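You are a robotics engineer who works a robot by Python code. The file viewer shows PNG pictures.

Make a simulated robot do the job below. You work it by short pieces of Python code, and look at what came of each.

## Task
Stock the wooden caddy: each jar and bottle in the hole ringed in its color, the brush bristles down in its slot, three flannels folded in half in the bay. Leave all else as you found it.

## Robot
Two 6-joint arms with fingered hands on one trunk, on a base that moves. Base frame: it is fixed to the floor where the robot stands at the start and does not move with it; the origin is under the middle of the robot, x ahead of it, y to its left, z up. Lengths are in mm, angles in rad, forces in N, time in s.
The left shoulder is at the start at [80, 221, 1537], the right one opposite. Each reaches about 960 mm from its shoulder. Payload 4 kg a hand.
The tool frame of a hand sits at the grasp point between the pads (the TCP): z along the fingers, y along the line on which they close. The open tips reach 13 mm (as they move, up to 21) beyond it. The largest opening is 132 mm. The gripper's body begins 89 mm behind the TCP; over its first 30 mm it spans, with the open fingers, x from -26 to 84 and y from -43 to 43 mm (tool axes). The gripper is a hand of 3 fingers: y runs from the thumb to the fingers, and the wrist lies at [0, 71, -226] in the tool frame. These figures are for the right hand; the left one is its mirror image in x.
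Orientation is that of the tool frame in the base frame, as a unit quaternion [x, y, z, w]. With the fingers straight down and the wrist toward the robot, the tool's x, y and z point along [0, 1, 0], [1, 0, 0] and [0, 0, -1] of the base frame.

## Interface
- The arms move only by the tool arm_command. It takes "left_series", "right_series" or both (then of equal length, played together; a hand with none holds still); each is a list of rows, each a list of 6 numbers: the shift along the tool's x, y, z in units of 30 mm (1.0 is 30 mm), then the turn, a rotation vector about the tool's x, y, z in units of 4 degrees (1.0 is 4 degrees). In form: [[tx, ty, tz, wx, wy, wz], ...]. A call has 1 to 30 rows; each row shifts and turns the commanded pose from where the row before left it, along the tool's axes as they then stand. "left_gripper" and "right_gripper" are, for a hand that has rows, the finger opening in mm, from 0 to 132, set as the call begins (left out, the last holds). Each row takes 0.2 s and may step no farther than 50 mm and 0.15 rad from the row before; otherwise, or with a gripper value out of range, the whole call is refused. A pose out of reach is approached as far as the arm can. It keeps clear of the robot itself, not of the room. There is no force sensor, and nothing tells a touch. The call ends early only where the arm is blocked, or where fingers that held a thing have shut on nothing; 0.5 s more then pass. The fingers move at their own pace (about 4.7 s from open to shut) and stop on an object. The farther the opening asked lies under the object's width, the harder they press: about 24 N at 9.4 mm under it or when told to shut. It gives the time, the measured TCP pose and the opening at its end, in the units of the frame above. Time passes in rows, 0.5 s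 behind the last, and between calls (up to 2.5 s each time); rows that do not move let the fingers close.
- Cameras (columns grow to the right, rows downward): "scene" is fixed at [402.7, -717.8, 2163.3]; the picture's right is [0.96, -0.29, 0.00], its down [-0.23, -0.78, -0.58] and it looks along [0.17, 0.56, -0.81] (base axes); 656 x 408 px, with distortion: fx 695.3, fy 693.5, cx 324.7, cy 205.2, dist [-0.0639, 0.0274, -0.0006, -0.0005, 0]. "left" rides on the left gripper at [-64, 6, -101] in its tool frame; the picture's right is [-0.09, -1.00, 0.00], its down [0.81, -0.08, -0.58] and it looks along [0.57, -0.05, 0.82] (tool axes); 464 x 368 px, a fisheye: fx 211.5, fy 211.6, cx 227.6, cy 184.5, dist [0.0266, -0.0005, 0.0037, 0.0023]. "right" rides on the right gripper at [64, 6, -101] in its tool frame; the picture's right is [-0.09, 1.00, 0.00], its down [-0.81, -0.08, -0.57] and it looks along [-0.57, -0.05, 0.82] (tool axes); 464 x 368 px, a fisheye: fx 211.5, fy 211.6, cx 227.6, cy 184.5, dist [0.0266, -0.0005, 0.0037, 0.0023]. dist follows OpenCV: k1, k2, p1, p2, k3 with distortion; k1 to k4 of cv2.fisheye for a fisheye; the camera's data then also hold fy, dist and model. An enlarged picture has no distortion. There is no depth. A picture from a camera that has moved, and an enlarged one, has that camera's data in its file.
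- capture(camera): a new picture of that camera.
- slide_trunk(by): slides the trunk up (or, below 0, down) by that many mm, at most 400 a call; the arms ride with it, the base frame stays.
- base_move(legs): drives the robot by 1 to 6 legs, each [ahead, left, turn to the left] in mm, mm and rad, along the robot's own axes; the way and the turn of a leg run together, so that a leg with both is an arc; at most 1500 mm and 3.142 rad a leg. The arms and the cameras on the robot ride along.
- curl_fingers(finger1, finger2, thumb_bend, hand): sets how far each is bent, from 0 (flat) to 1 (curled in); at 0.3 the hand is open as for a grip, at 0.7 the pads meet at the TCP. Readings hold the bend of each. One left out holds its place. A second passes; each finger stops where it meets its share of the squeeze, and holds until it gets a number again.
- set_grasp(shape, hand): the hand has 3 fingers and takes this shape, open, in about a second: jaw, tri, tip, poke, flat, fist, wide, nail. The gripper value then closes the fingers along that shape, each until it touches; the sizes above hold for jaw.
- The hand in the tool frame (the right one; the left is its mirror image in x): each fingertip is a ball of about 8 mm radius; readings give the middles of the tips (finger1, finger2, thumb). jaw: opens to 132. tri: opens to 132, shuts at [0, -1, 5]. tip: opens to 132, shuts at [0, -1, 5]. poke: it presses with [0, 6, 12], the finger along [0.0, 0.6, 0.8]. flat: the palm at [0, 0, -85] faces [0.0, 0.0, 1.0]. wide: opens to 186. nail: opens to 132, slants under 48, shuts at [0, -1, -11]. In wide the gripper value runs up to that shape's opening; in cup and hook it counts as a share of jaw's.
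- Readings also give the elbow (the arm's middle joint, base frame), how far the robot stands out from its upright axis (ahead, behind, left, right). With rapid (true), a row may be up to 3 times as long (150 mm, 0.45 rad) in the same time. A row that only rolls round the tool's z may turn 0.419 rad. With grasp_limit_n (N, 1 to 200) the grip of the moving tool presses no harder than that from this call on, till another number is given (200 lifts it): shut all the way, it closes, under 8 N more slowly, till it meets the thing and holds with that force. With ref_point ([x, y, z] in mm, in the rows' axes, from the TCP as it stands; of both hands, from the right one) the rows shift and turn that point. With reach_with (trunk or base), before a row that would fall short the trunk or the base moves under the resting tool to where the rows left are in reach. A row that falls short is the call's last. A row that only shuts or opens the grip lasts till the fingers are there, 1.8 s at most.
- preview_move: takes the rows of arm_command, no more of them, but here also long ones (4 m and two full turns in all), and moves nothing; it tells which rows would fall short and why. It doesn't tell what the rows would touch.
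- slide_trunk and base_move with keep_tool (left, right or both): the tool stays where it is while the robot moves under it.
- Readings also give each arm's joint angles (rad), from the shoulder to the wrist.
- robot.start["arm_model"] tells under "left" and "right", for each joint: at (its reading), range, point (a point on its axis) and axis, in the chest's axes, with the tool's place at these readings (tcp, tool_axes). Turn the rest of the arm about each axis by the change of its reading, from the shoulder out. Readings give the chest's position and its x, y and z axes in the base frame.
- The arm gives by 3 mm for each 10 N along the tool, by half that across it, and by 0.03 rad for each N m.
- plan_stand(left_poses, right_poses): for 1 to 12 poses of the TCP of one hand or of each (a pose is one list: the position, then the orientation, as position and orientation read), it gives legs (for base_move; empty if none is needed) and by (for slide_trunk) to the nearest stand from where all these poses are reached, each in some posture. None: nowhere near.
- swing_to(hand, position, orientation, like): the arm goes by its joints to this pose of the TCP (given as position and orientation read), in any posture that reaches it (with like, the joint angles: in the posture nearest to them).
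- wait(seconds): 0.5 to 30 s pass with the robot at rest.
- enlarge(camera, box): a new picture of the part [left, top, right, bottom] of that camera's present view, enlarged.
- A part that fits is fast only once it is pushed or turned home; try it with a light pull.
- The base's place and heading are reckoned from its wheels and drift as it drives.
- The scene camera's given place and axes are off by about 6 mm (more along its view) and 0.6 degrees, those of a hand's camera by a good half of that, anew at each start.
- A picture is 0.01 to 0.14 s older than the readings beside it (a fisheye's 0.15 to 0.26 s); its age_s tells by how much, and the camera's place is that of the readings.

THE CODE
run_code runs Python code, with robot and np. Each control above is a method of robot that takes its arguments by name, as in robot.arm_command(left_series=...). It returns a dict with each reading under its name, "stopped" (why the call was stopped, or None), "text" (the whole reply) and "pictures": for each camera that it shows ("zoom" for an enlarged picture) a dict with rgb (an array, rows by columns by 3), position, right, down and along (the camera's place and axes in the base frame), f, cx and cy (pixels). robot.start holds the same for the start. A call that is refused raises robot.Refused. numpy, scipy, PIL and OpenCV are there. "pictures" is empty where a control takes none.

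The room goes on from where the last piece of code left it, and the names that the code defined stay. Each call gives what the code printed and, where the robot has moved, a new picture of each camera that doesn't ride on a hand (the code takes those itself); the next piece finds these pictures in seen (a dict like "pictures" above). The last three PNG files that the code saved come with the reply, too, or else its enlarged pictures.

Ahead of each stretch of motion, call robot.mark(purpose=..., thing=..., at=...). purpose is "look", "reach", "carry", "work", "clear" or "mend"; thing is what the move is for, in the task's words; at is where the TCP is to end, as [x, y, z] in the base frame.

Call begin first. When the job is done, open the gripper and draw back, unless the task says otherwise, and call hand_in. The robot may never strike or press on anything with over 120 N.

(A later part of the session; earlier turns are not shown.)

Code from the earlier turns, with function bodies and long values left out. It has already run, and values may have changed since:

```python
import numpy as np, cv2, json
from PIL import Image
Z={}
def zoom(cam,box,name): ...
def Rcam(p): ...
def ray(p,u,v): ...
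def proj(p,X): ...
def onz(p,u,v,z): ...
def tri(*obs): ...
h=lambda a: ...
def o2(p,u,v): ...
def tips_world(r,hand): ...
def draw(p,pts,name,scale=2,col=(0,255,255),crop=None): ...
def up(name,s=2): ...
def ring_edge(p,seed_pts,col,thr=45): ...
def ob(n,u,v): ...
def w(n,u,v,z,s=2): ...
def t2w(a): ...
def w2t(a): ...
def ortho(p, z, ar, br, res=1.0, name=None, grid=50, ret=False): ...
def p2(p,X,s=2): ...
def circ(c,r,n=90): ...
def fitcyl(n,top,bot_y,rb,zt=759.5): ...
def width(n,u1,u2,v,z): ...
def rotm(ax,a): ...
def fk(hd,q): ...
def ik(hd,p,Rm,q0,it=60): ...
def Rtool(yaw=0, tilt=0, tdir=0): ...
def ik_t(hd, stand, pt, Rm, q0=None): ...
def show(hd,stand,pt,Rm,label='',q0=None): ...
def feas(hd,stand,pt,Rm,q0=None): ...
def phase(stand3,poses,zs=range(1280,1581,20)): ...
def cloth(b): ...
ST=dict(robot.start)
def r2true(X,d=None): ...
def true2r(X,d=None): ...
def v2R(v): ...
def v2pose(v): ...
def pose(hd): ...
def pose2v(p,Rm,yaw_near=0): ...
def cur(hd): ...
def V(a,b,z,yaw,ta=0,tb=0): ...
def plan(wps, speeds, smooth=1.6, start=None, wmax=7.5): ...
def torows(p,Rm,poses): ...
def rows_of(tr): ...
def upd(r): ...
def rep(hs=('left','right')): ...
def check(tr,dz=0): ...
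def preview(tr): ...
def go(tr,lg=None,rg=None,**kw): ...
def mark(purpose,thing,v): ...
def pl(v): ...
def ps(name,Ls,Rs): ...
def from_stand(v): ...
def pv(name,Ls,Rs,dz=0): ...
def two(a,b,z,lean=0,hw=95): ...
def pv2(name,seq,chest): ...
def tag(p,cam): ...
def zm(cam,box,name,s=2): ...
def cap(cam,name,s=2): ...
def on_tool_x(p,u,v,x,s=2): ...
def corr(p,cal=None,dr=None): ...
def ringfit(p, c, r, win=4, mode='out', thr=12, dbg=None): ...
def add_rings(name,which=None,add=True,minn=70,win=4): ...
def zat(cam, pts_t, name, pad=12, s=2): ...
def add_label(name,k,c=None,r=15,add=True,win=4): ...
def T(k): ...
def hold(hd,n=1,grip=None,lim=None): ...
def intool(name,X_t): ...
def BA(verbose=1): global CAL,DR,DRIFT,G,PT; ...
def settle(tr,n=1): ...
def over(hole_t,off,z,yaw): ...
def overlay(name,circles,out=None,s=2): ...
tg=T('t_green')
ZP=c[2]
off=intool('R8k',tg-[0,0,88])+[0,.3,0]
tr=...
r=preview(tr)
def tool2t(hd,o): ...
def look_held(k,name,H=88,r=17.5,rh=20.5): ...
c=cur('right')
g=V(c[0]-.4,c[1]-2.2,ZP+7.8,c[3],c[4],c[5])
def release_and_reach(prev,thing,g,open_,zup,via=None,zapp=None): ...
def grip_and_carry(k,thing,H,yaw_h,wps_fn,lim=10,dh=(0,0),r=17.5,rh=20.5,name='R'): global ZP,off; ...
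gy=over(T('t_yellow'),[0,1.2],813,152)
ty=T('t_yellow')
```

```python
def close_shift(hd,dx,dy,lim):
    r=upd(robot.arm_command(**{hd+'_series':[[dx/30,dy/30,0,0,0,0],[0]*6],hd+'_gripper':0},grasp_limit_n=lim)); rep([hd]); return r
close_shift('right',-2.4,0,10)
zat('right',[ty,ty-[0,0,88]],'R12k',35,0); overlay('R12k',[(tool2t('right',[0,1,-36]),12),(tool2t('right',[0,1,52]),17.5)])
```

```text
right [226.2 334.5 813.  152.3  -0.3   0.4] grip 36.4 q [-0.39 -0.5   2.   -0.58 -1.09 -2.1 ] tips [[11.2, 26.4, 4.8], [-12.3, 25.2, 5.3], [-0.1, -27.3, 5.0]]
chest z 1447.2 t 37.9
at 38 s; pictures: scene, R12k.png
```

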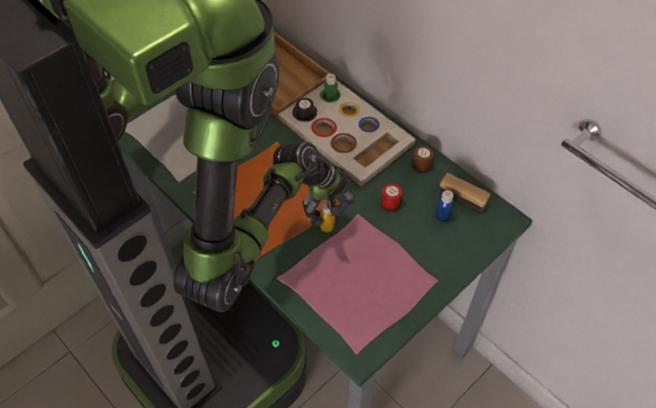

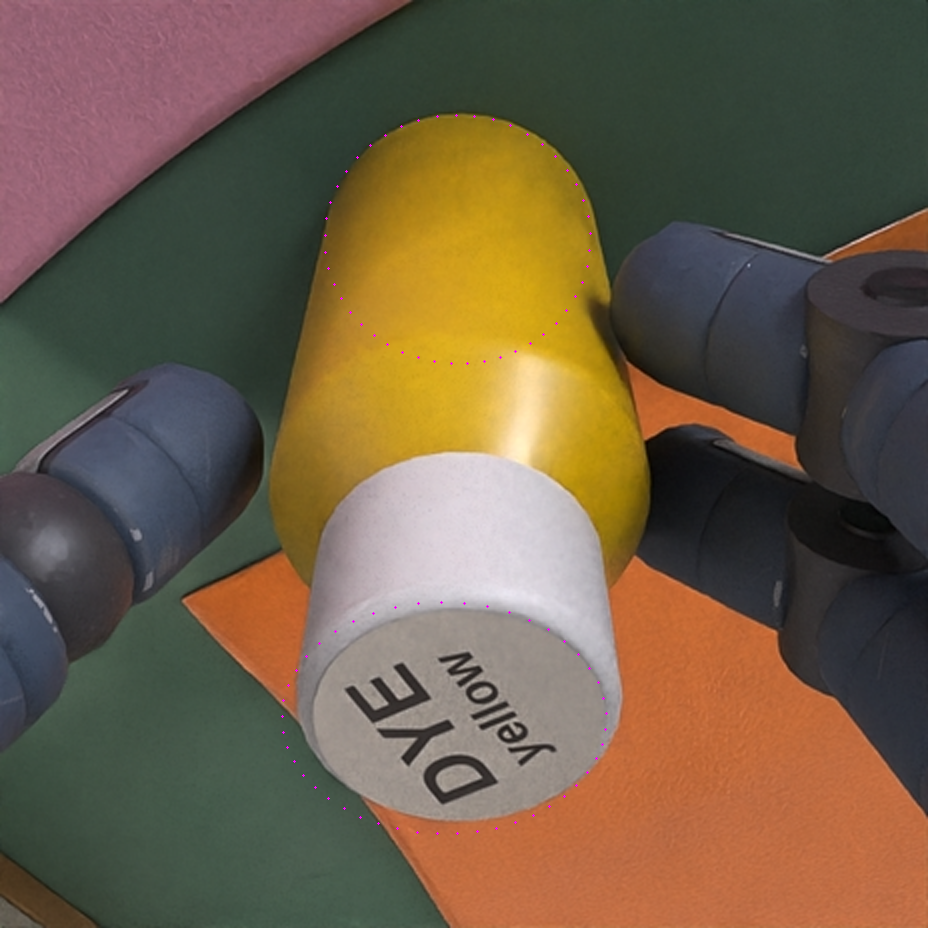

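```python
grip_and_carry('yellow','yellow bottle',88,165,lambda c,g:[V(c[0]+8,c[1]+6,c[2]+48,153),V(g[0],g[1],c[2]+46,165)],dh=(.5,0),name='R13')
```

```text
right [226.3 334.6 812.9 152.2  -0.3   0.4] grip 30.2 q [-0.39 -0.5   2.   -0.58 -1.09 -2.1 ] tips [[12.5, 23.0, 4.8], [-11.8, 22.4, 4.7], [-0.4, -22.1, 2.2]]
chest z 1447.2 t 38.8
 check right rows 16 err 0.0 margin (np.float64(0.47), 2, 2) end q [-0.54  0.47  1.04 -0.56 -1.06 -2.17] wrist max a 446 b 573 elbow min z 1071
  miss right [-0.3  0.6 -0.9  0.1 -0.1 -0.4]
right [513.5 555.4 845.5 165.1  -0.1  -0.4] grip 28.0 q [-0.55  0.45  1.07 -0.56 -1.07 -2.17] tips [[12.5, 23.0, 4.8], [-11.8, 22.4, 4.7], [-0.1, -21.9, 4.0]]
chest z 1447.2 t 42.6
bottom [512.47 555.25 793.32] vs hole [0.16 0.23 6.54]
   R13k yellow [513.73 555.27] d [1.42 0.25] r 27.83 73
at 43 s; pictures: scene, R13k.png, R13l.png
```

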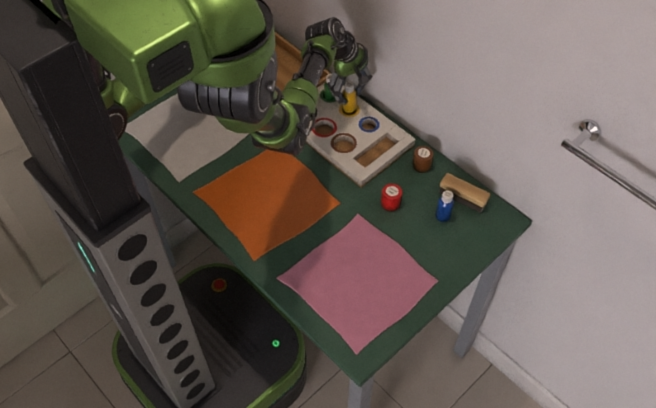

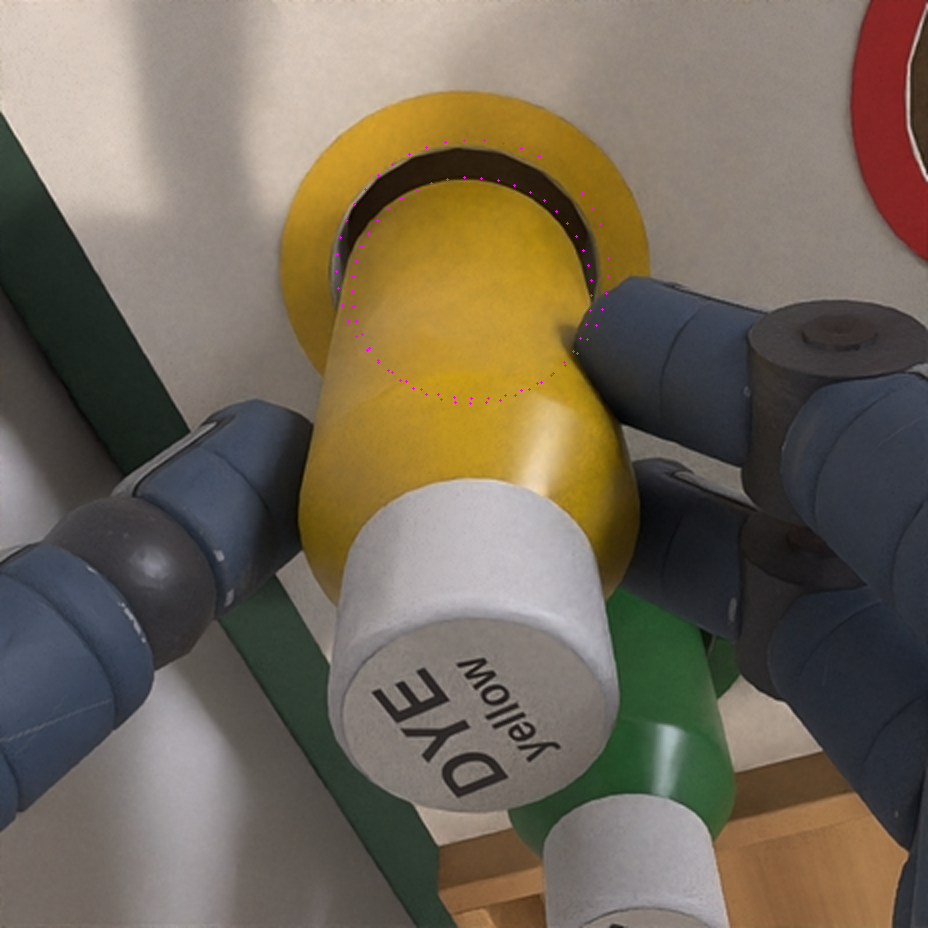

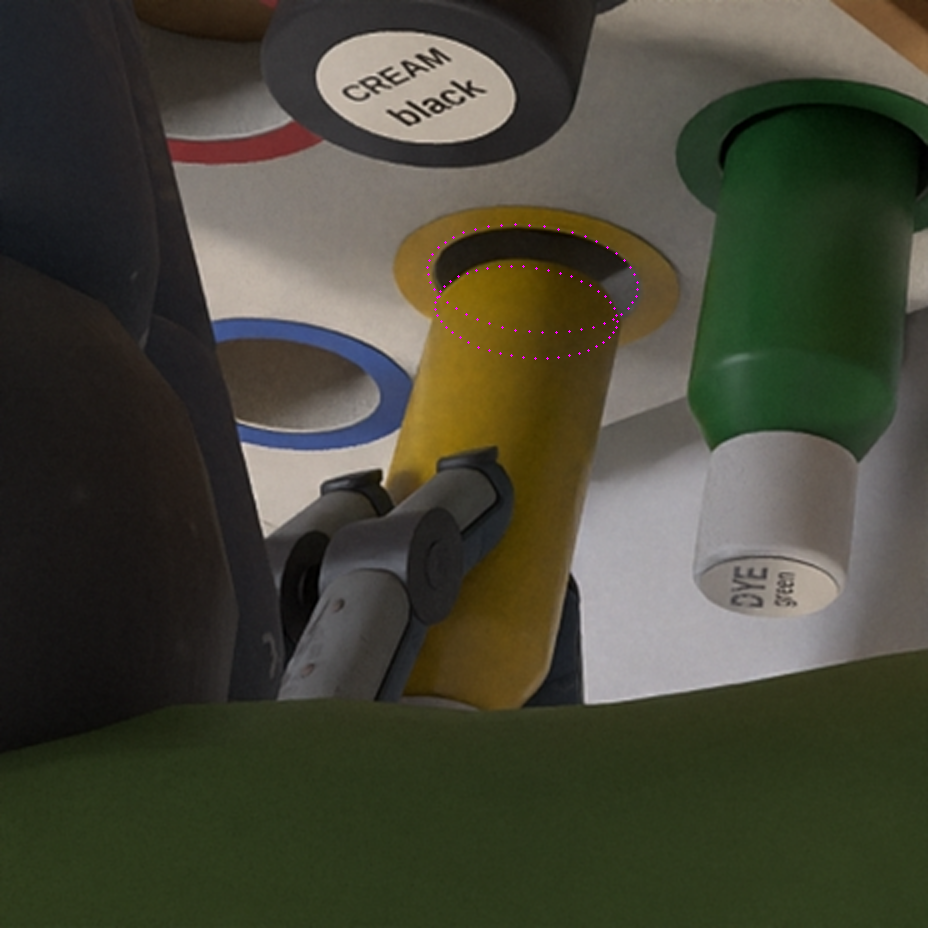

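```python
def set_in(da,db,dz=7.3):
    c=cur('right'); g=V(c[0]+da,c[1]+db,ZP+dz,c[3],c[4],c[5])
    go(plan({'right':[V(g[0],g[1],c[2]-4,*g[3:]),g]},[6,10],smooth=1.2)); rep(['right'])
set_in(.4,-.3)
assert ST['right_grip_width']<31
zat('left',[T('h_yellow'),T('h_yellow')+[0,0,50]],'R14l',22)
tb=T('t_blue'); gb=over(tb,[0,1.0],813,138)
release_and_reach('yellow bottle','blue bottle',gb,58,893)
zat('right',[tb,tb-[0,0,88]],'R15k',35,0); overlay('R15k',[(tb,12),(tb-[0,0,88],17.5)])
```

```text
miss right [ 0.5 -0.1  1.1  0.   0.  -0. ]
right [514.4 555.  821.3 165.1  -0.1  -0.4] grip 28.0 q [-0.55  0.47  0.97 -0.59 -1.   -2.12] tips [[12.5, 23.0, 4.8], [-11.8, 22.4, 4.7], [-0.1, -21.9, 4.0]]
chest z 1447.2 t 44.1
 check right rows 20 err 0.0 margin (np.float64(0.44), 5, 13) end q [ 0.2   0.11  1.45 -0.41 -0.98 -2.48] wrist max a 447 b 575 elbow min z 1079
  miss right [-1.3 -0.5 -2.   0.1  0.3  0.2]
right [448.8 163.4 811.  138.1   0.3   0.2] grip 57.4 q [ 0.2   0.1   1.47 -0.4  -0.97 -2.48] tips [[12.5, 36.4, 5.5], [-12.6, 36.3, 5.6], [-0.2, -38.9, 4.3]]
chest z 1447.2 t 50.1
at 50 s; pictures: scene, R14l.png, R15k.png
```

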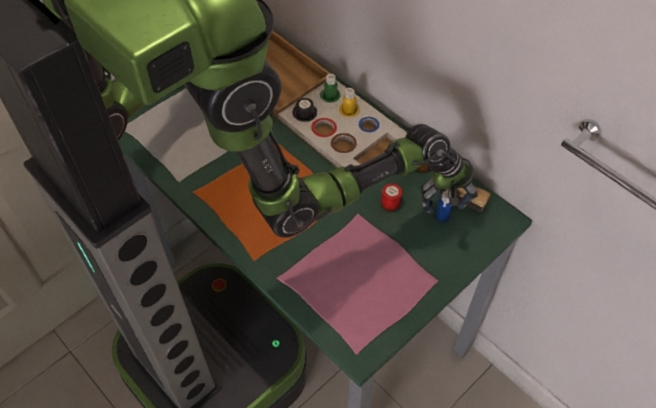

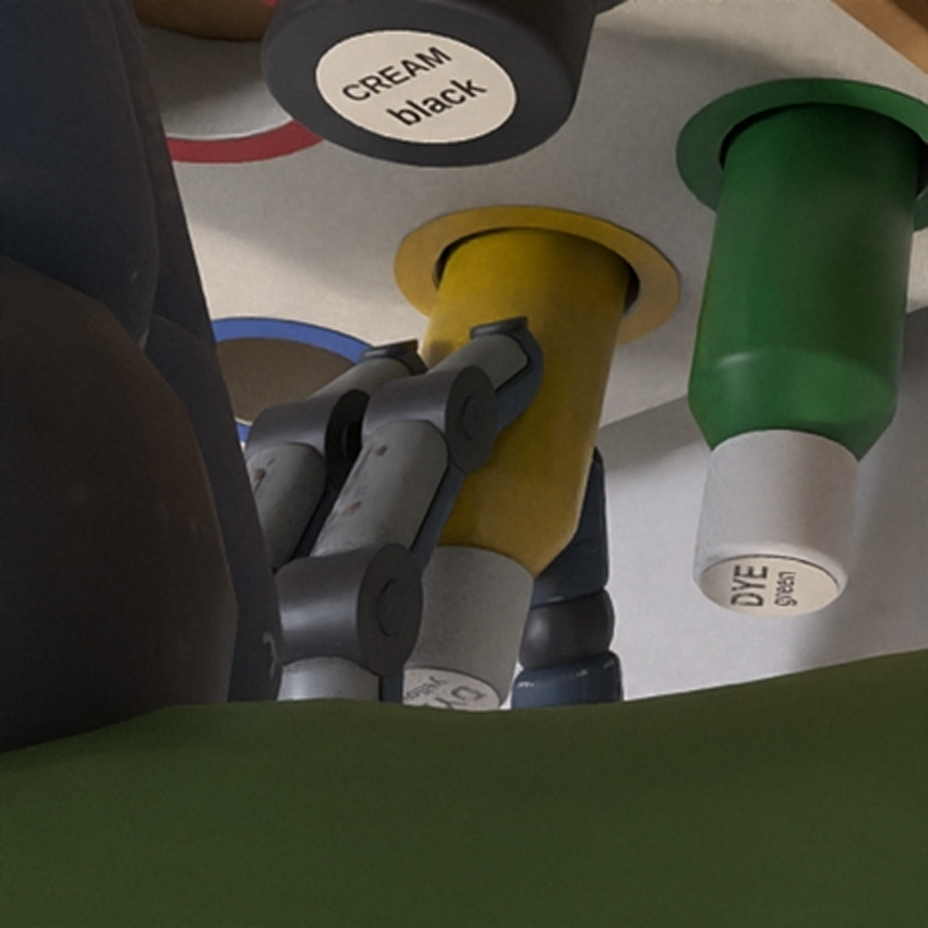

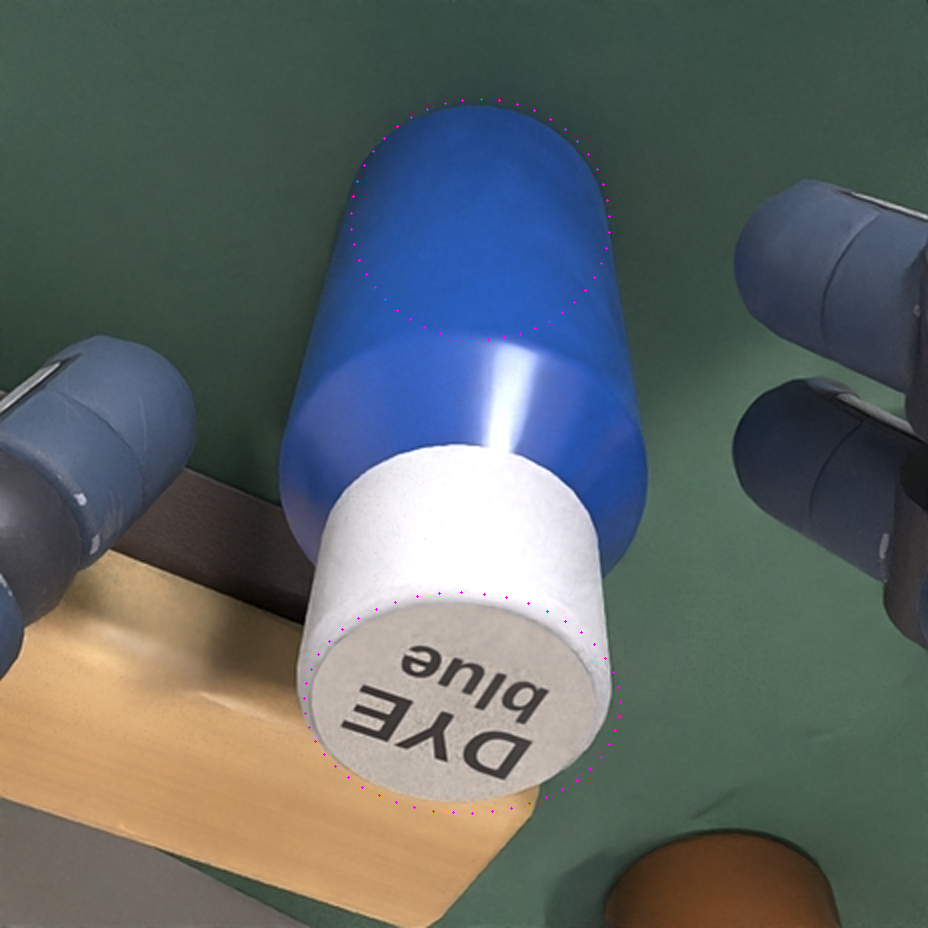

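```python
grip_and_carry('blue','blue bottle',88,158,lambda c,g:[V(c[0],c[1]+6,c[2]+66,139),V(482,360,c[2]+66,151),V(g[0],g[1],c[2]+48,158)],dh=(1.0,0),name='R16')
```

```text
right [448.9 163.5 810.9 138.1   0.3   0.2] grip 27.7 q [ 0.2   0.1   1.47 -0.4  -0.97 -2.48] tips [[11.9, 21.3, 5.1], [-12.2, 22.1, 5.3], [-0.2, -23.0, 4.3]]
chest z 1447.2 t 52.4
 check right rows 16 err 0.0 margin (np.float64(0.46), 5, 2) end q [-0.43  0.37  1.19 -0.55 -1.11 -2.19] wrist max a 449 b 507 elbow min z 1078
  miss right [ 1.3  0.9 -0.4 -0.2  0.   0. ]
right [515.9 481.5 844.  157.8   0.    0. ] grip 27.7 q [-0.43  0.36  1.21 -0.56 -1.11 -2.19] tips [[11.9, 21.3, 5.1], [-12.2, 22.1, 5.3], [-0.2, -23.0, 4.3]]
chest z 1447.2 t 55.7
bottom [514.95 481.92 793.84] vs hole [2.34 0.88 7.04]
   R16k blue [513.96 480.96] d [ 1.36 -0.08] r 27.69 73
at 56 s; pictures: scene, R16k.png, R16l.png
```

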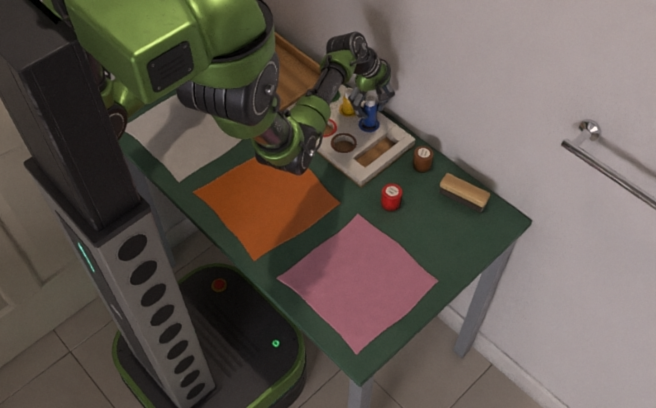

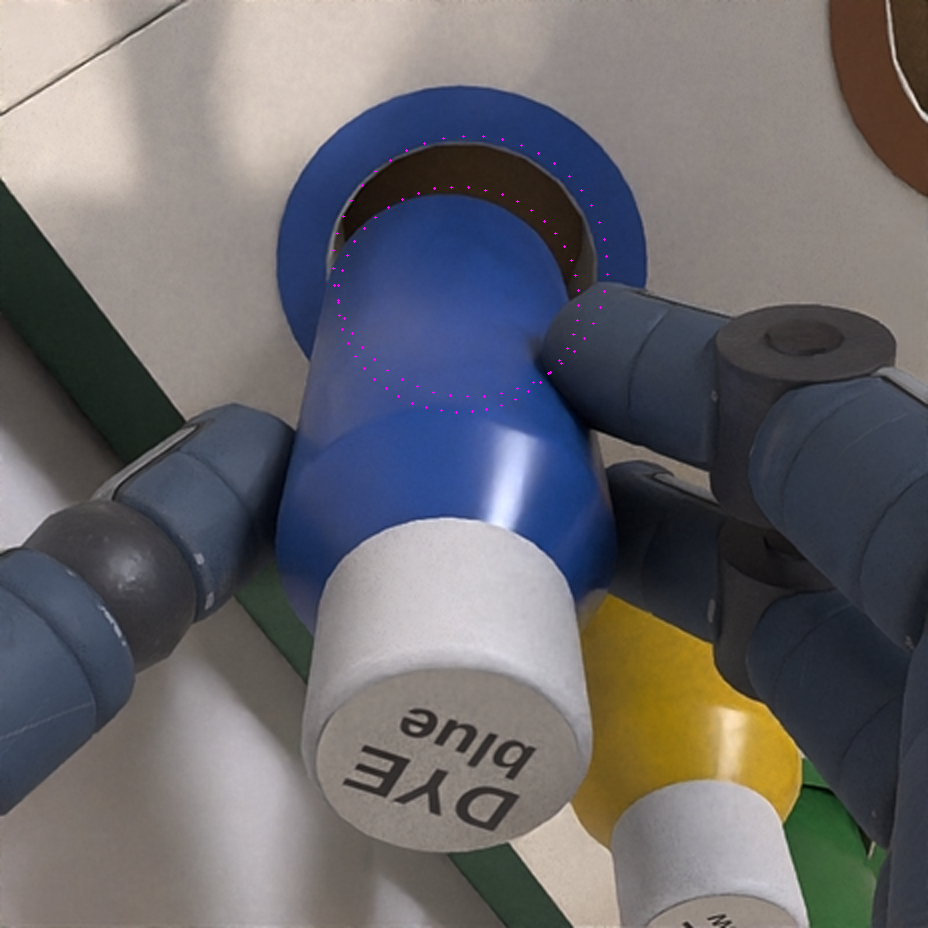

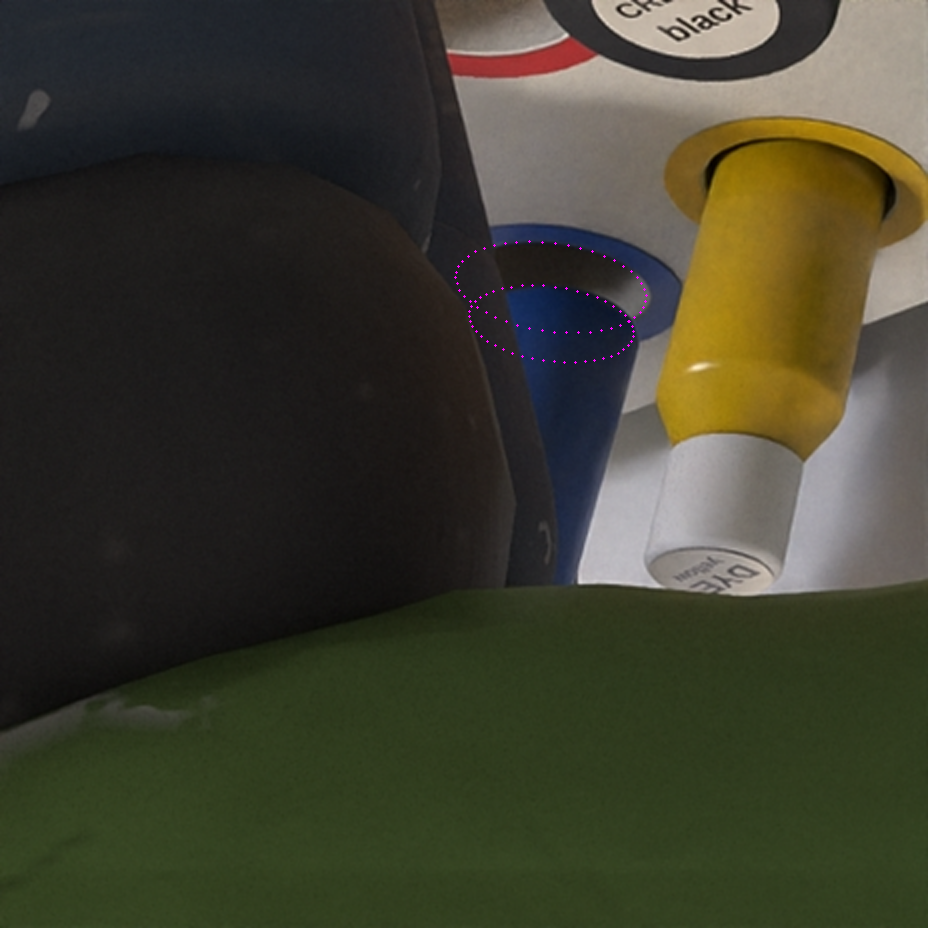

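```python
c=cur('right'); g=V(c[0]-2.3,c[1]-.9,ZP+7.3,*c[3:])
go(plan({'right':[V(g[0],g[1],c[2]-2,*g[3:]),g]},[3,10],smooth=1.2)); rep(['right'])
zat('right',[T('h_blue'),T('h_blue')+[0,0,70]],'R17k',45)
```

```text
miss right [ 0.4 -0.2  0.8 -0.2  0.1 -0.1]
right [514.  480.5 819.  157.6   0.1  -0.1] grip 27.7 q [-0.43  0.37  1.12 -0.58 -1.05 -2.14] tips [[11.9, 21.3, 5.1], [-12.2, 22.1, 5.3], [-0.2, -23.0, 4.3]]
chest z 1447.2 t 57.1
at 57 s; pictures: scene, R17k.png
```

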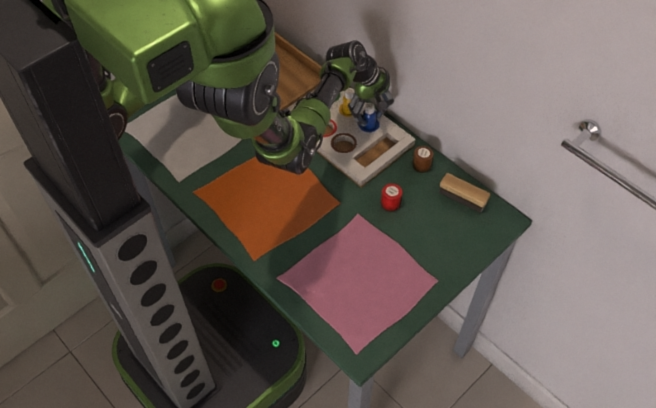

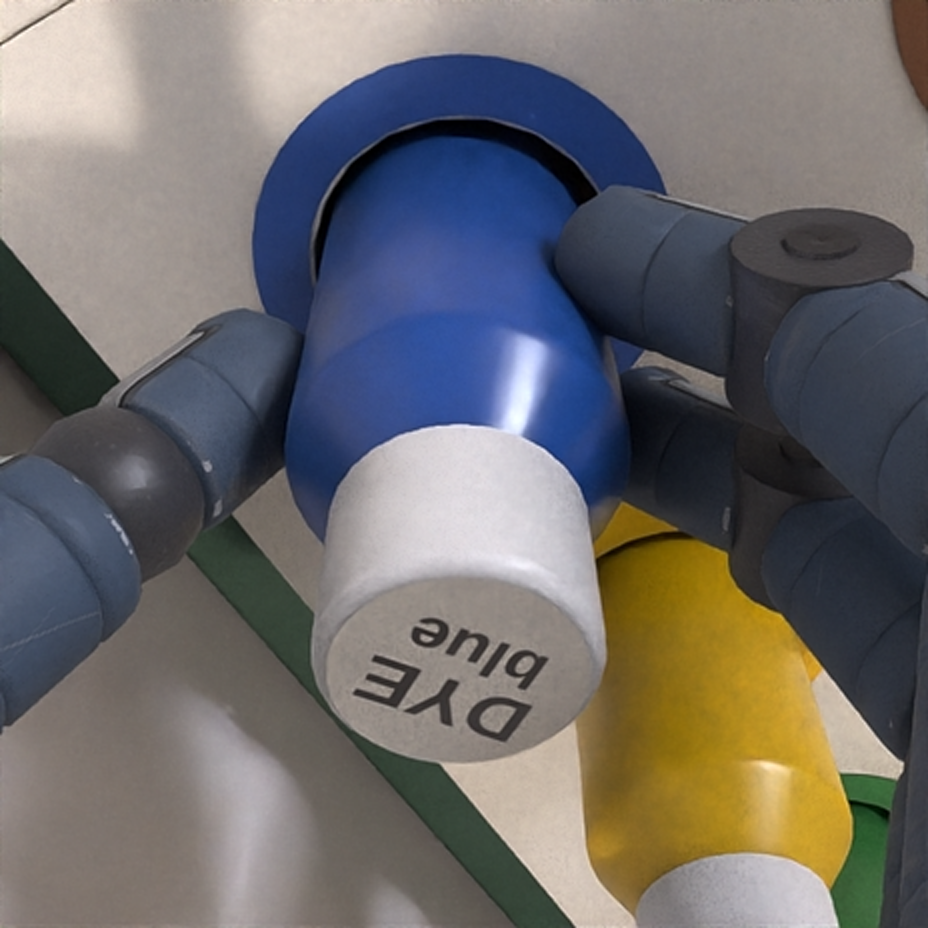

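```python
tr_=T('t_red'); gr=over(tr_+[.8,0,0],[0,1.3],805.5,150)
release_and_reach('blue bottle','red jar',gr,70,890,zapp=855)
zat('right',[tr_,tr_-[0,0,51]],'R18k',45,0); f=add_label('R18k','red',add=False); print(intool('R18k',f['c'])); overlay('R18k',[(tr_,15),(tr_-[0,0,51],23.5)])
```

```text
check right rows 14 err 0.0 margin (np.float64(0.52), 5, 9) end q [-0.06 -0.1   1.67 -0.43 -1.   -2.43] wrist max a 448 b 508 elbow min z 1070
  miss right [-0.4 -0.6  0.7 -0.1 -0.6  0.3]
right [385.6 276.2 806.2 149.9  -0.6   0.3] grip 69.7 q [-0.05 -0.11  1.68 -0.42 -1.01 -2.44] tips [[11.5, 43.2, 5.8], [-11.2, 41.5, 5.0], [0.5, -43.5, 4.1]]
chest z 1447.2 t 61.6
   R18k red [384.24 276.61 811.47] r 14.60 120
[ 0.35  1.42 -5.26]
at 62 s; pictures: scene, R18k.png
```

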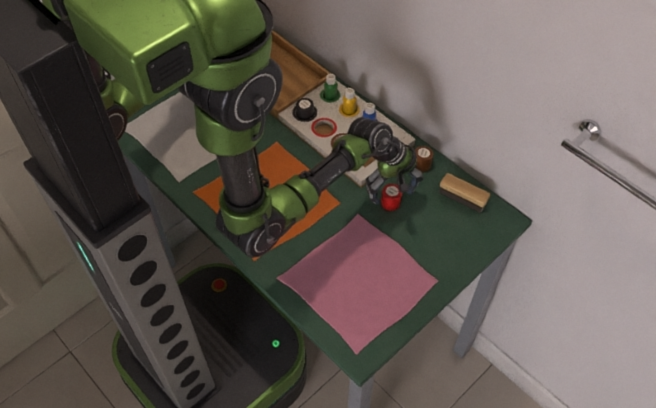

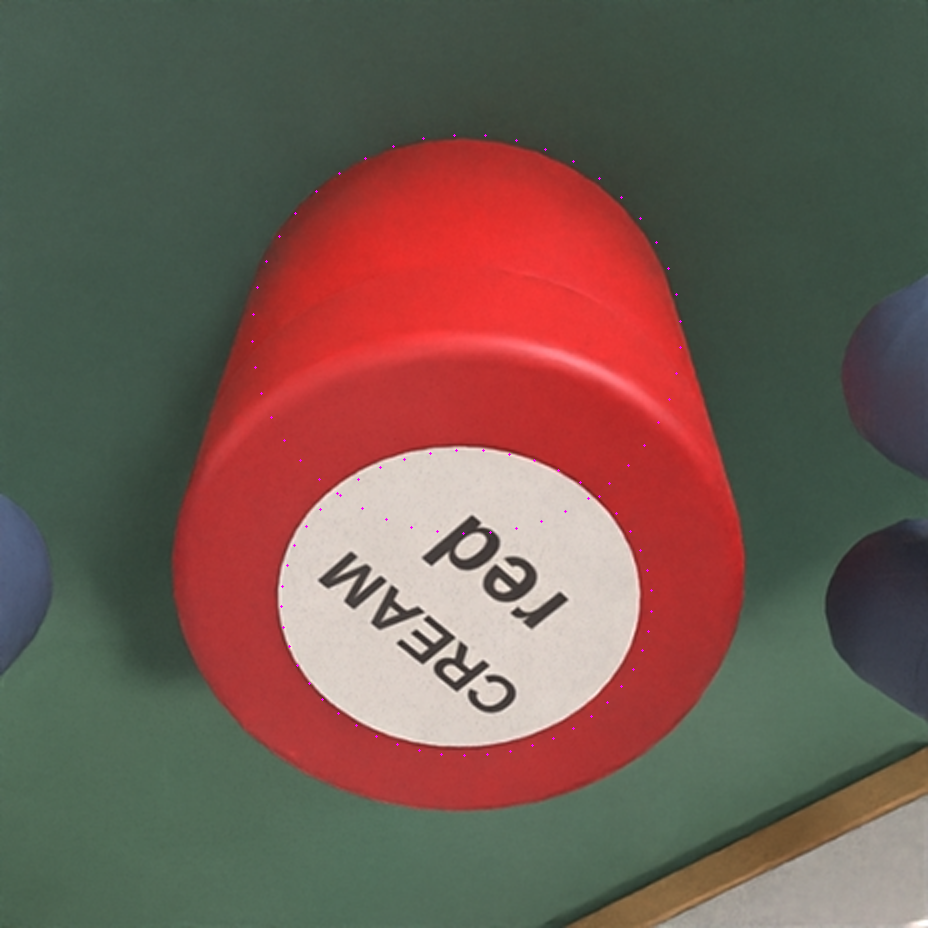

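```python
grip_and_carry('red','red jar',51,150,lambda c,g:[V(c[0]+1,c[1]+6,c[2]+46,150),V(g[0],g[1],c[2]+44,150)],lim=12,dh=(.5,0),r=23.5,rh=26.5,name='R19')
f=add_label('R19k','red',tool2t('right',[0,1,off[2]-51]),add=False); print(intool('R19k',f['c']))
```

```text
right [385.6 276.1 806.1 149.9  -0.5   0.2] grip 40.6 q [-0.05 -0.11  1.68 -0.42 -1.01 -2.44] tips [[12.2, 28.5, 4.6], [-12.0, 28.6, 5.1], [0.6, -27.6, 4.6]]
chest z 1447.2 t 63.8
 check right rows 14 err 0.0 margin (np.float64(0.54), 5, 1) end q [-0.67  0.27  1.32 -0.66 -1.35 -1.88] wrist max a 360 b 590 elbow min z 1070
  miss right [ 0.2  0.8 -0.7 -0.1  0.2 -0.2]
right [421.  555.  838.9 149.9   0.2  -0.2] grip 40.0 q [-0.67  0.26  1.33 -0.67 -1.35 -1.88] tips [[11.4, 28.1, 5.8], [-12.0, 28.6, 5.1], [0.6, -27.6, 4.6]]
chest z 1447.2 t 67.2
bottom [420.29 555.33 793.25] vs hole [0.83 0.65 6.44]
   R19k red [420.38 554.51] d [ 0.92 -0.18] r 33.79 69
   R19k red [420.21 556.03 844.25] r 14.77 120
[-0.5   1.2  -5.36]
at 67 s; pictures: scene, R19k.png, R19l.png
```

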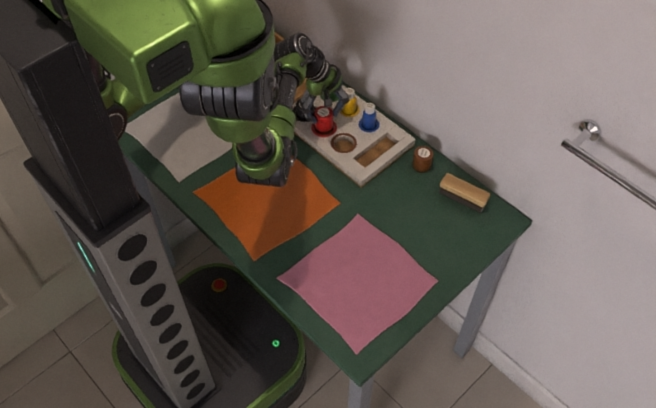

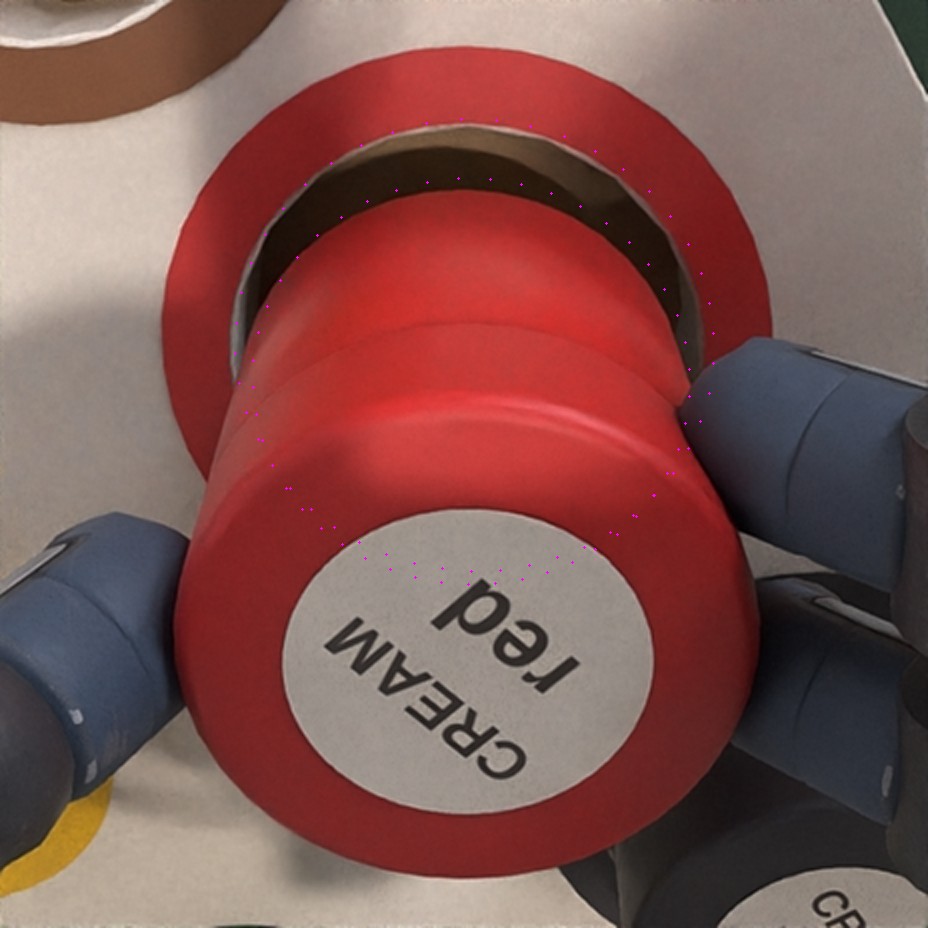

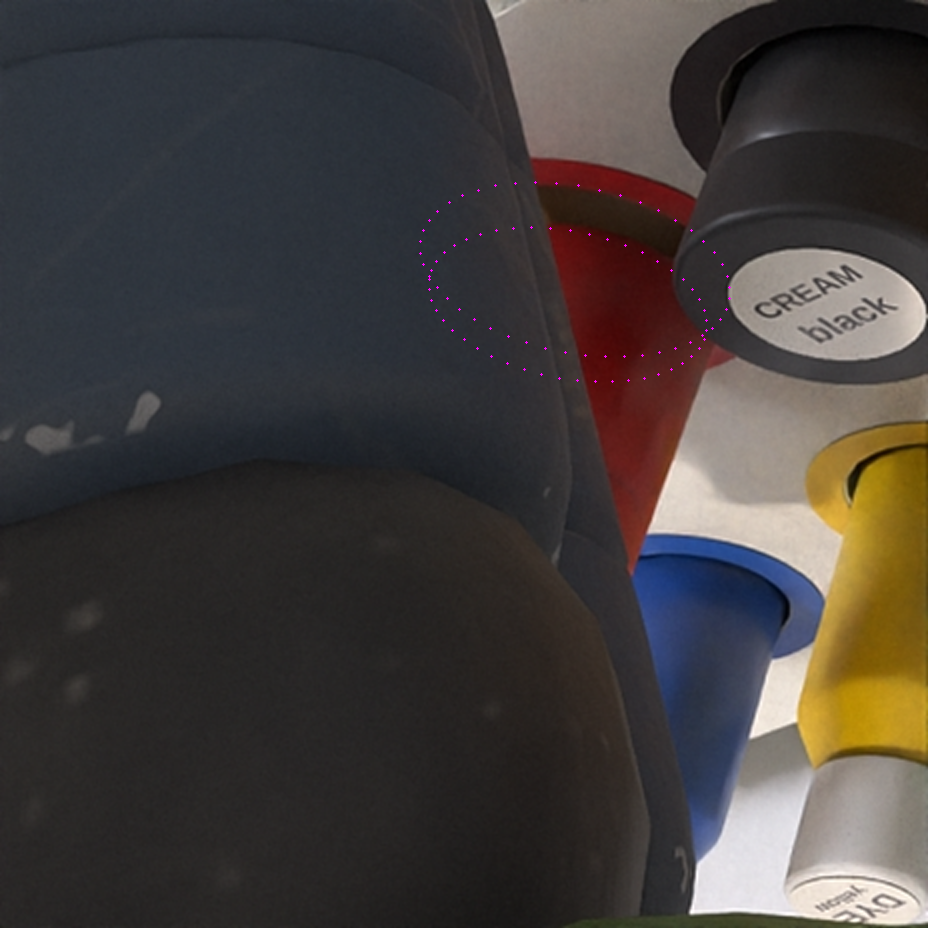

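```python
set_in(-.2,-1.2,7.0)
zat('right',[T('h_red'),T('h_red')+[0,0,35]],'R20k',55)
tb=T('t_brown'); gb=over(tb+[.8,0,0],[0,1.3],805.5,125)
release_and_reach('red jar','brown jar',gb,68,880,via=[V(460,410,882,138)],zapp=858)
zat('right',[tb,tb-[0,0,51]],'R21k',45,0); f=add_label('R21k','brown',add=False); print(intool('R21k',f['c'])); overlay('R21k',[(tb,15),(tb-[0,0,51],23.5)])
```

```text
miss right [ 0.  -1.2  1.1  0.2  0.   0. ]
right [420.8 552.6 814.2 150.1   0.2  -0.2] grip 40.0 q [-0.67  0.27  1.26 -0.68 -1.29 -1.83] tips [[11.4, 28.1, 5.8], [-12.0, 28.6, 5.1], [0.6, -27.6, 4.6]]
chest z 1447.2 t 68.6
 check right rows 15 err 0.0 margin (np.float64(0.57), 4, 3) end q [-0.13  0.39  1.05 -0.67 -1.16 -1.86] wrist max a 489 b 589 elbow min z 1088
  miss right [ 0.1 -0.3 -0.1  0.1 -0.   0.1]
right [529.9 303.4 805.4 125.1  -0.    0.1] grip 67.2 q [-0.13  0.37  1.08 -0.67 -1.17 -1.87] tips [[11.4, 41.0, 5.6], [-12.6, 42.9, 4.8], [0.3, -42.7, 4.2]]
chest z 1447.2 t 73.1
   R21k brown [527.09 304.03 811.49] r 14.41 120
[ 1.95  2.19 -6.08]
at 73 s; pictures: scene, R20k.png, R21k.png
```

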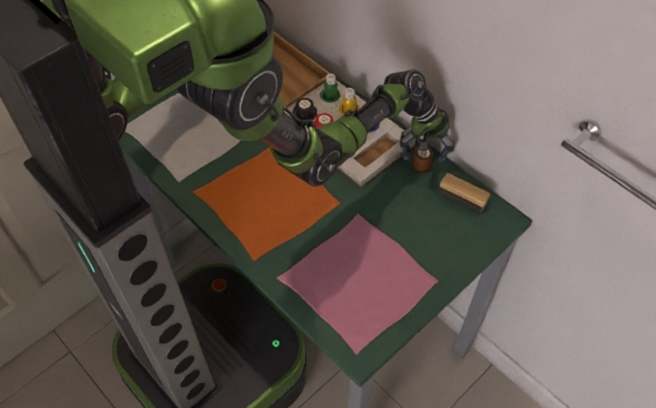

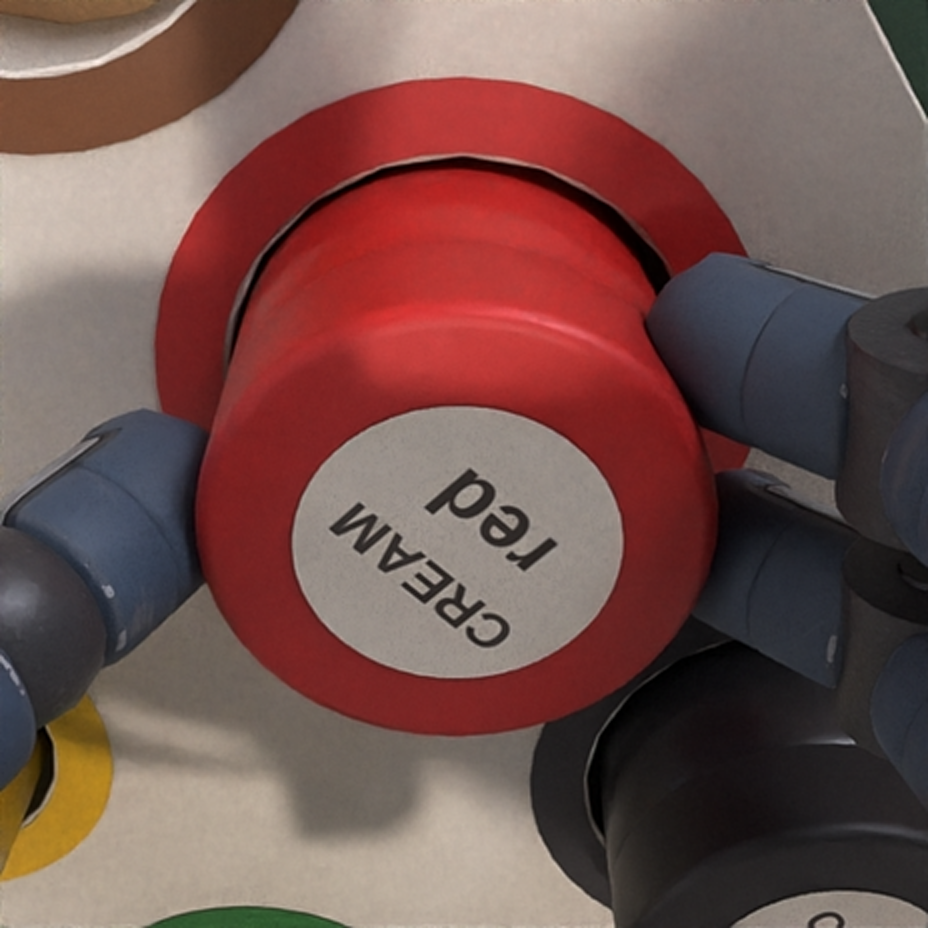

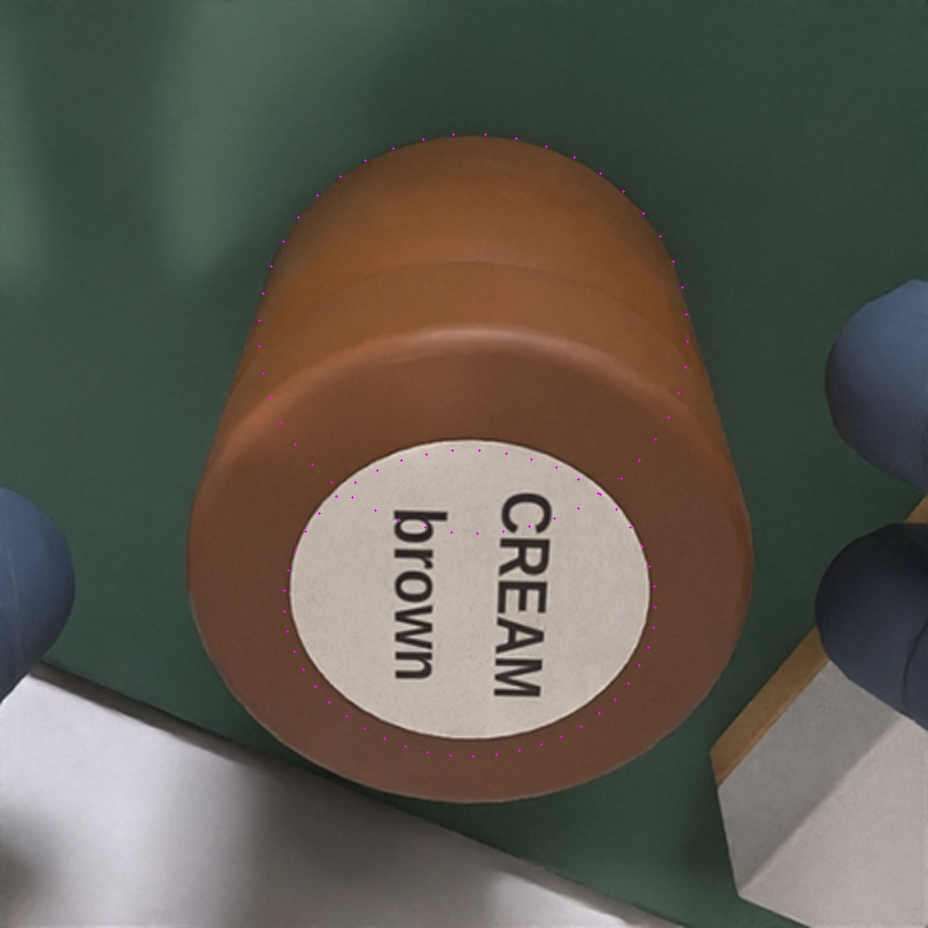

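```python
grip_and_carry('brown','brown jar',51,148,lambda c,g:[V(c[0]-5,c[1]+3,c[2]+48,126),V(445,410,c[2]+48,140),V(g[0],g[1],c[2]+42,148)],lim=12,dh=(.5,-.8),r=23.5,rh=26.5,name='R22')
f=add_label('R22k','brown',tool2t('right',[0,1,off[2]-51]),add=False); print(intool('R22k',f['c']))
```

```text
right [529.9 303.4 805.  125.1   0.1   0.2] grip 40.6 q [-0.13  0.37  1.08 -0.67 -1.17 -1.87] tips [[12.2, 28.0, 6.5], [-12.3, 29.5, 5.0], [-0.1, -29.2, 4.0]]
chest z 1447.2 t 75.0
 check right rows 12 err 0.0 margin (np.float64(0.66), 4, 6) end q [-0.54  0.15  1.47 -0.63 -1.32 -1.98] wrist max a 488 b 517 elbow min z 1082
  miss right [ 0.2  0.8  0.3 -0.   0.   0. ]
right [421.2 480.2 838.8 148.    0.    0. ] grip 40.6 q [-0.54  0.15  1.49 -0.63 -1.32 -1.98] tips [[12.2, 28.0, 6.5], [-12.3, 29.5, 5.0], [-0.1, -29.2, 4.0]]
chest z 1447.2 t 77.4
bottom [420.4  480.74 794.28] vs hole [0.74 0.04 7.47]
   R22k brown [420.49 480.63] d [ 0.83 -0.07] r 33.65 69
   R22k brown [420.53 480.58 845.28] r 14.81 120
[ 0.06  0.8  -6.48]
at 77 s; pictures: scene, R22k.png, R22l.png
```

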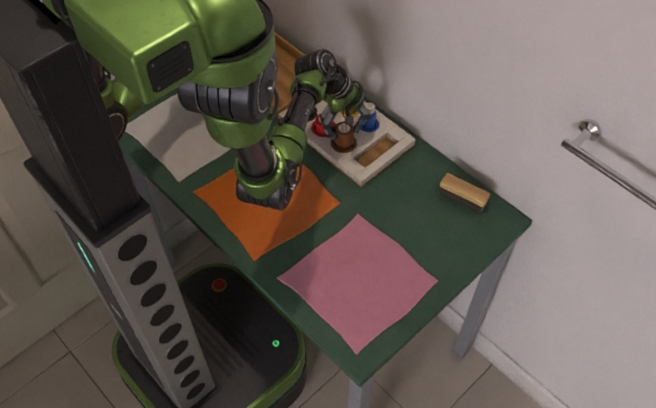

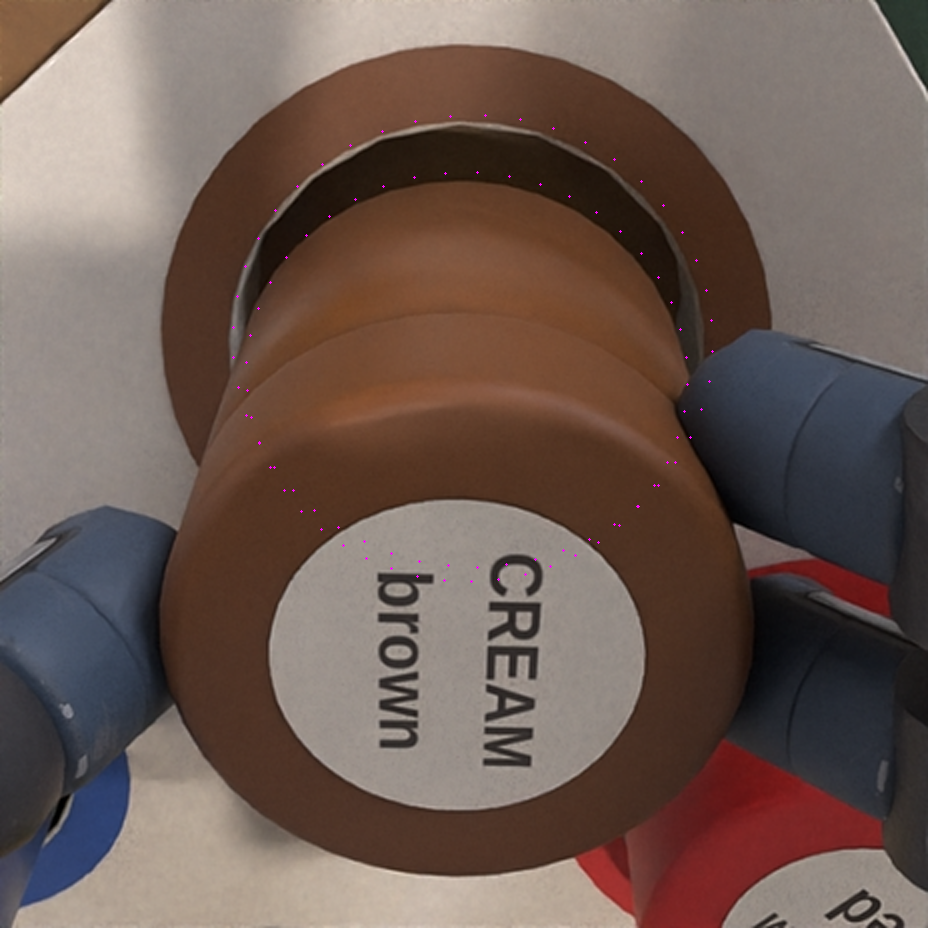

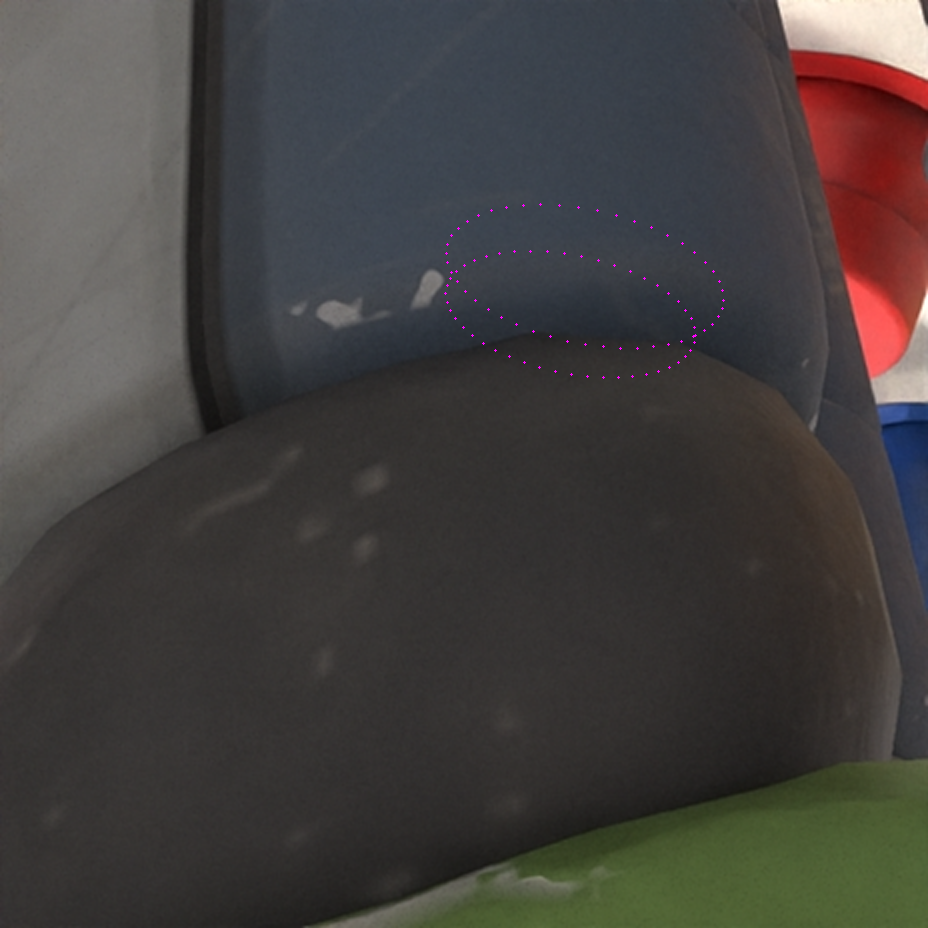

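```python
set_in(0,0,6.8)
zat('right',[T('h_brown'),T('h_brown')+[0,0,35]],'R23k',55)
zm('scene',[420,160,510,220],'s_br',0)
def boxpts(a,b,yaw,L,W,z0,z1):
    Rz=rotm([0,0,1],np.radians(yaw)); c=np.array([[L,W],[L,-W],[-L,-W],[-L,W]])/2
    P_=[np.array([a,b,0])+Rz@[x,y,z] for z in(z0,z1) for x,y in c]
    return [(P_[i],P_[j]) for i,j in[(0,1),(1,2),(2,3),(3,0),(4,5),(5,6),(6,7),(7,4),(0,4),(1,5),(2,6),(3,7)]]
def lines(name,segs,out=None,s=2,step=3):
    p=Z[name]; im=cv2.resize(p['rgb'],None,fx=s,fy=s,interpolation=cv2.INTER_CUBIC).copy()
    for A,B in segs:
        A=np.array(A,float);B=np.array(B,float)
        for q in p2(p,t2w(np.linspace(A,B,max(2,int(np.linalg.norm(B-A)/step)))),s):
            if np.abs(q).max()<1e4: cv2.circle(im,(int(round(q[0])),int(round(q[1]))),1,(0,255,255),-1)
    Image.fromarray(im).save((out or name)+'.png')
print([w2t(w('s_b',u,v,760.3)) for u,v in[(543,538),(968,748)]],[w2t(w('R2a',u,v,760.3)) for u,v in[(408,508),(55,425)]])
BR=[526.5,166.5,103.6]
segs=boxpts(*BR,120,38,780,799)+boxpts(*BR,115,33,760.3,780)
lines('s_br',segs); lines('R2a',segs,'R2a_o')
```

```text
miss right [0.3 0.1 0.9 0.  0.  0. ]
right [421.5 480.3 812.7 148.    0.    0. ] grip 40.6 q [-0.54  0.15  1.4  -0.64 -1.26 -1.93] tips [[12.2, 28.0, 6.5], [-12.3, 29.5, 5.0], [-0.1, -29.2, 4.0]]
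chest z 1447.2 t 78.9
[array([496.49, 216.96, 760.3 ]), array([523.19, 106.05, 760.3 ])] [array([495.78, 217.13, 760.3 ]), array([523.36, 106.77, 760.3 ])]
at 79 s; pictures: scene, R23k.png, s_br.png, R2a_o.png
```

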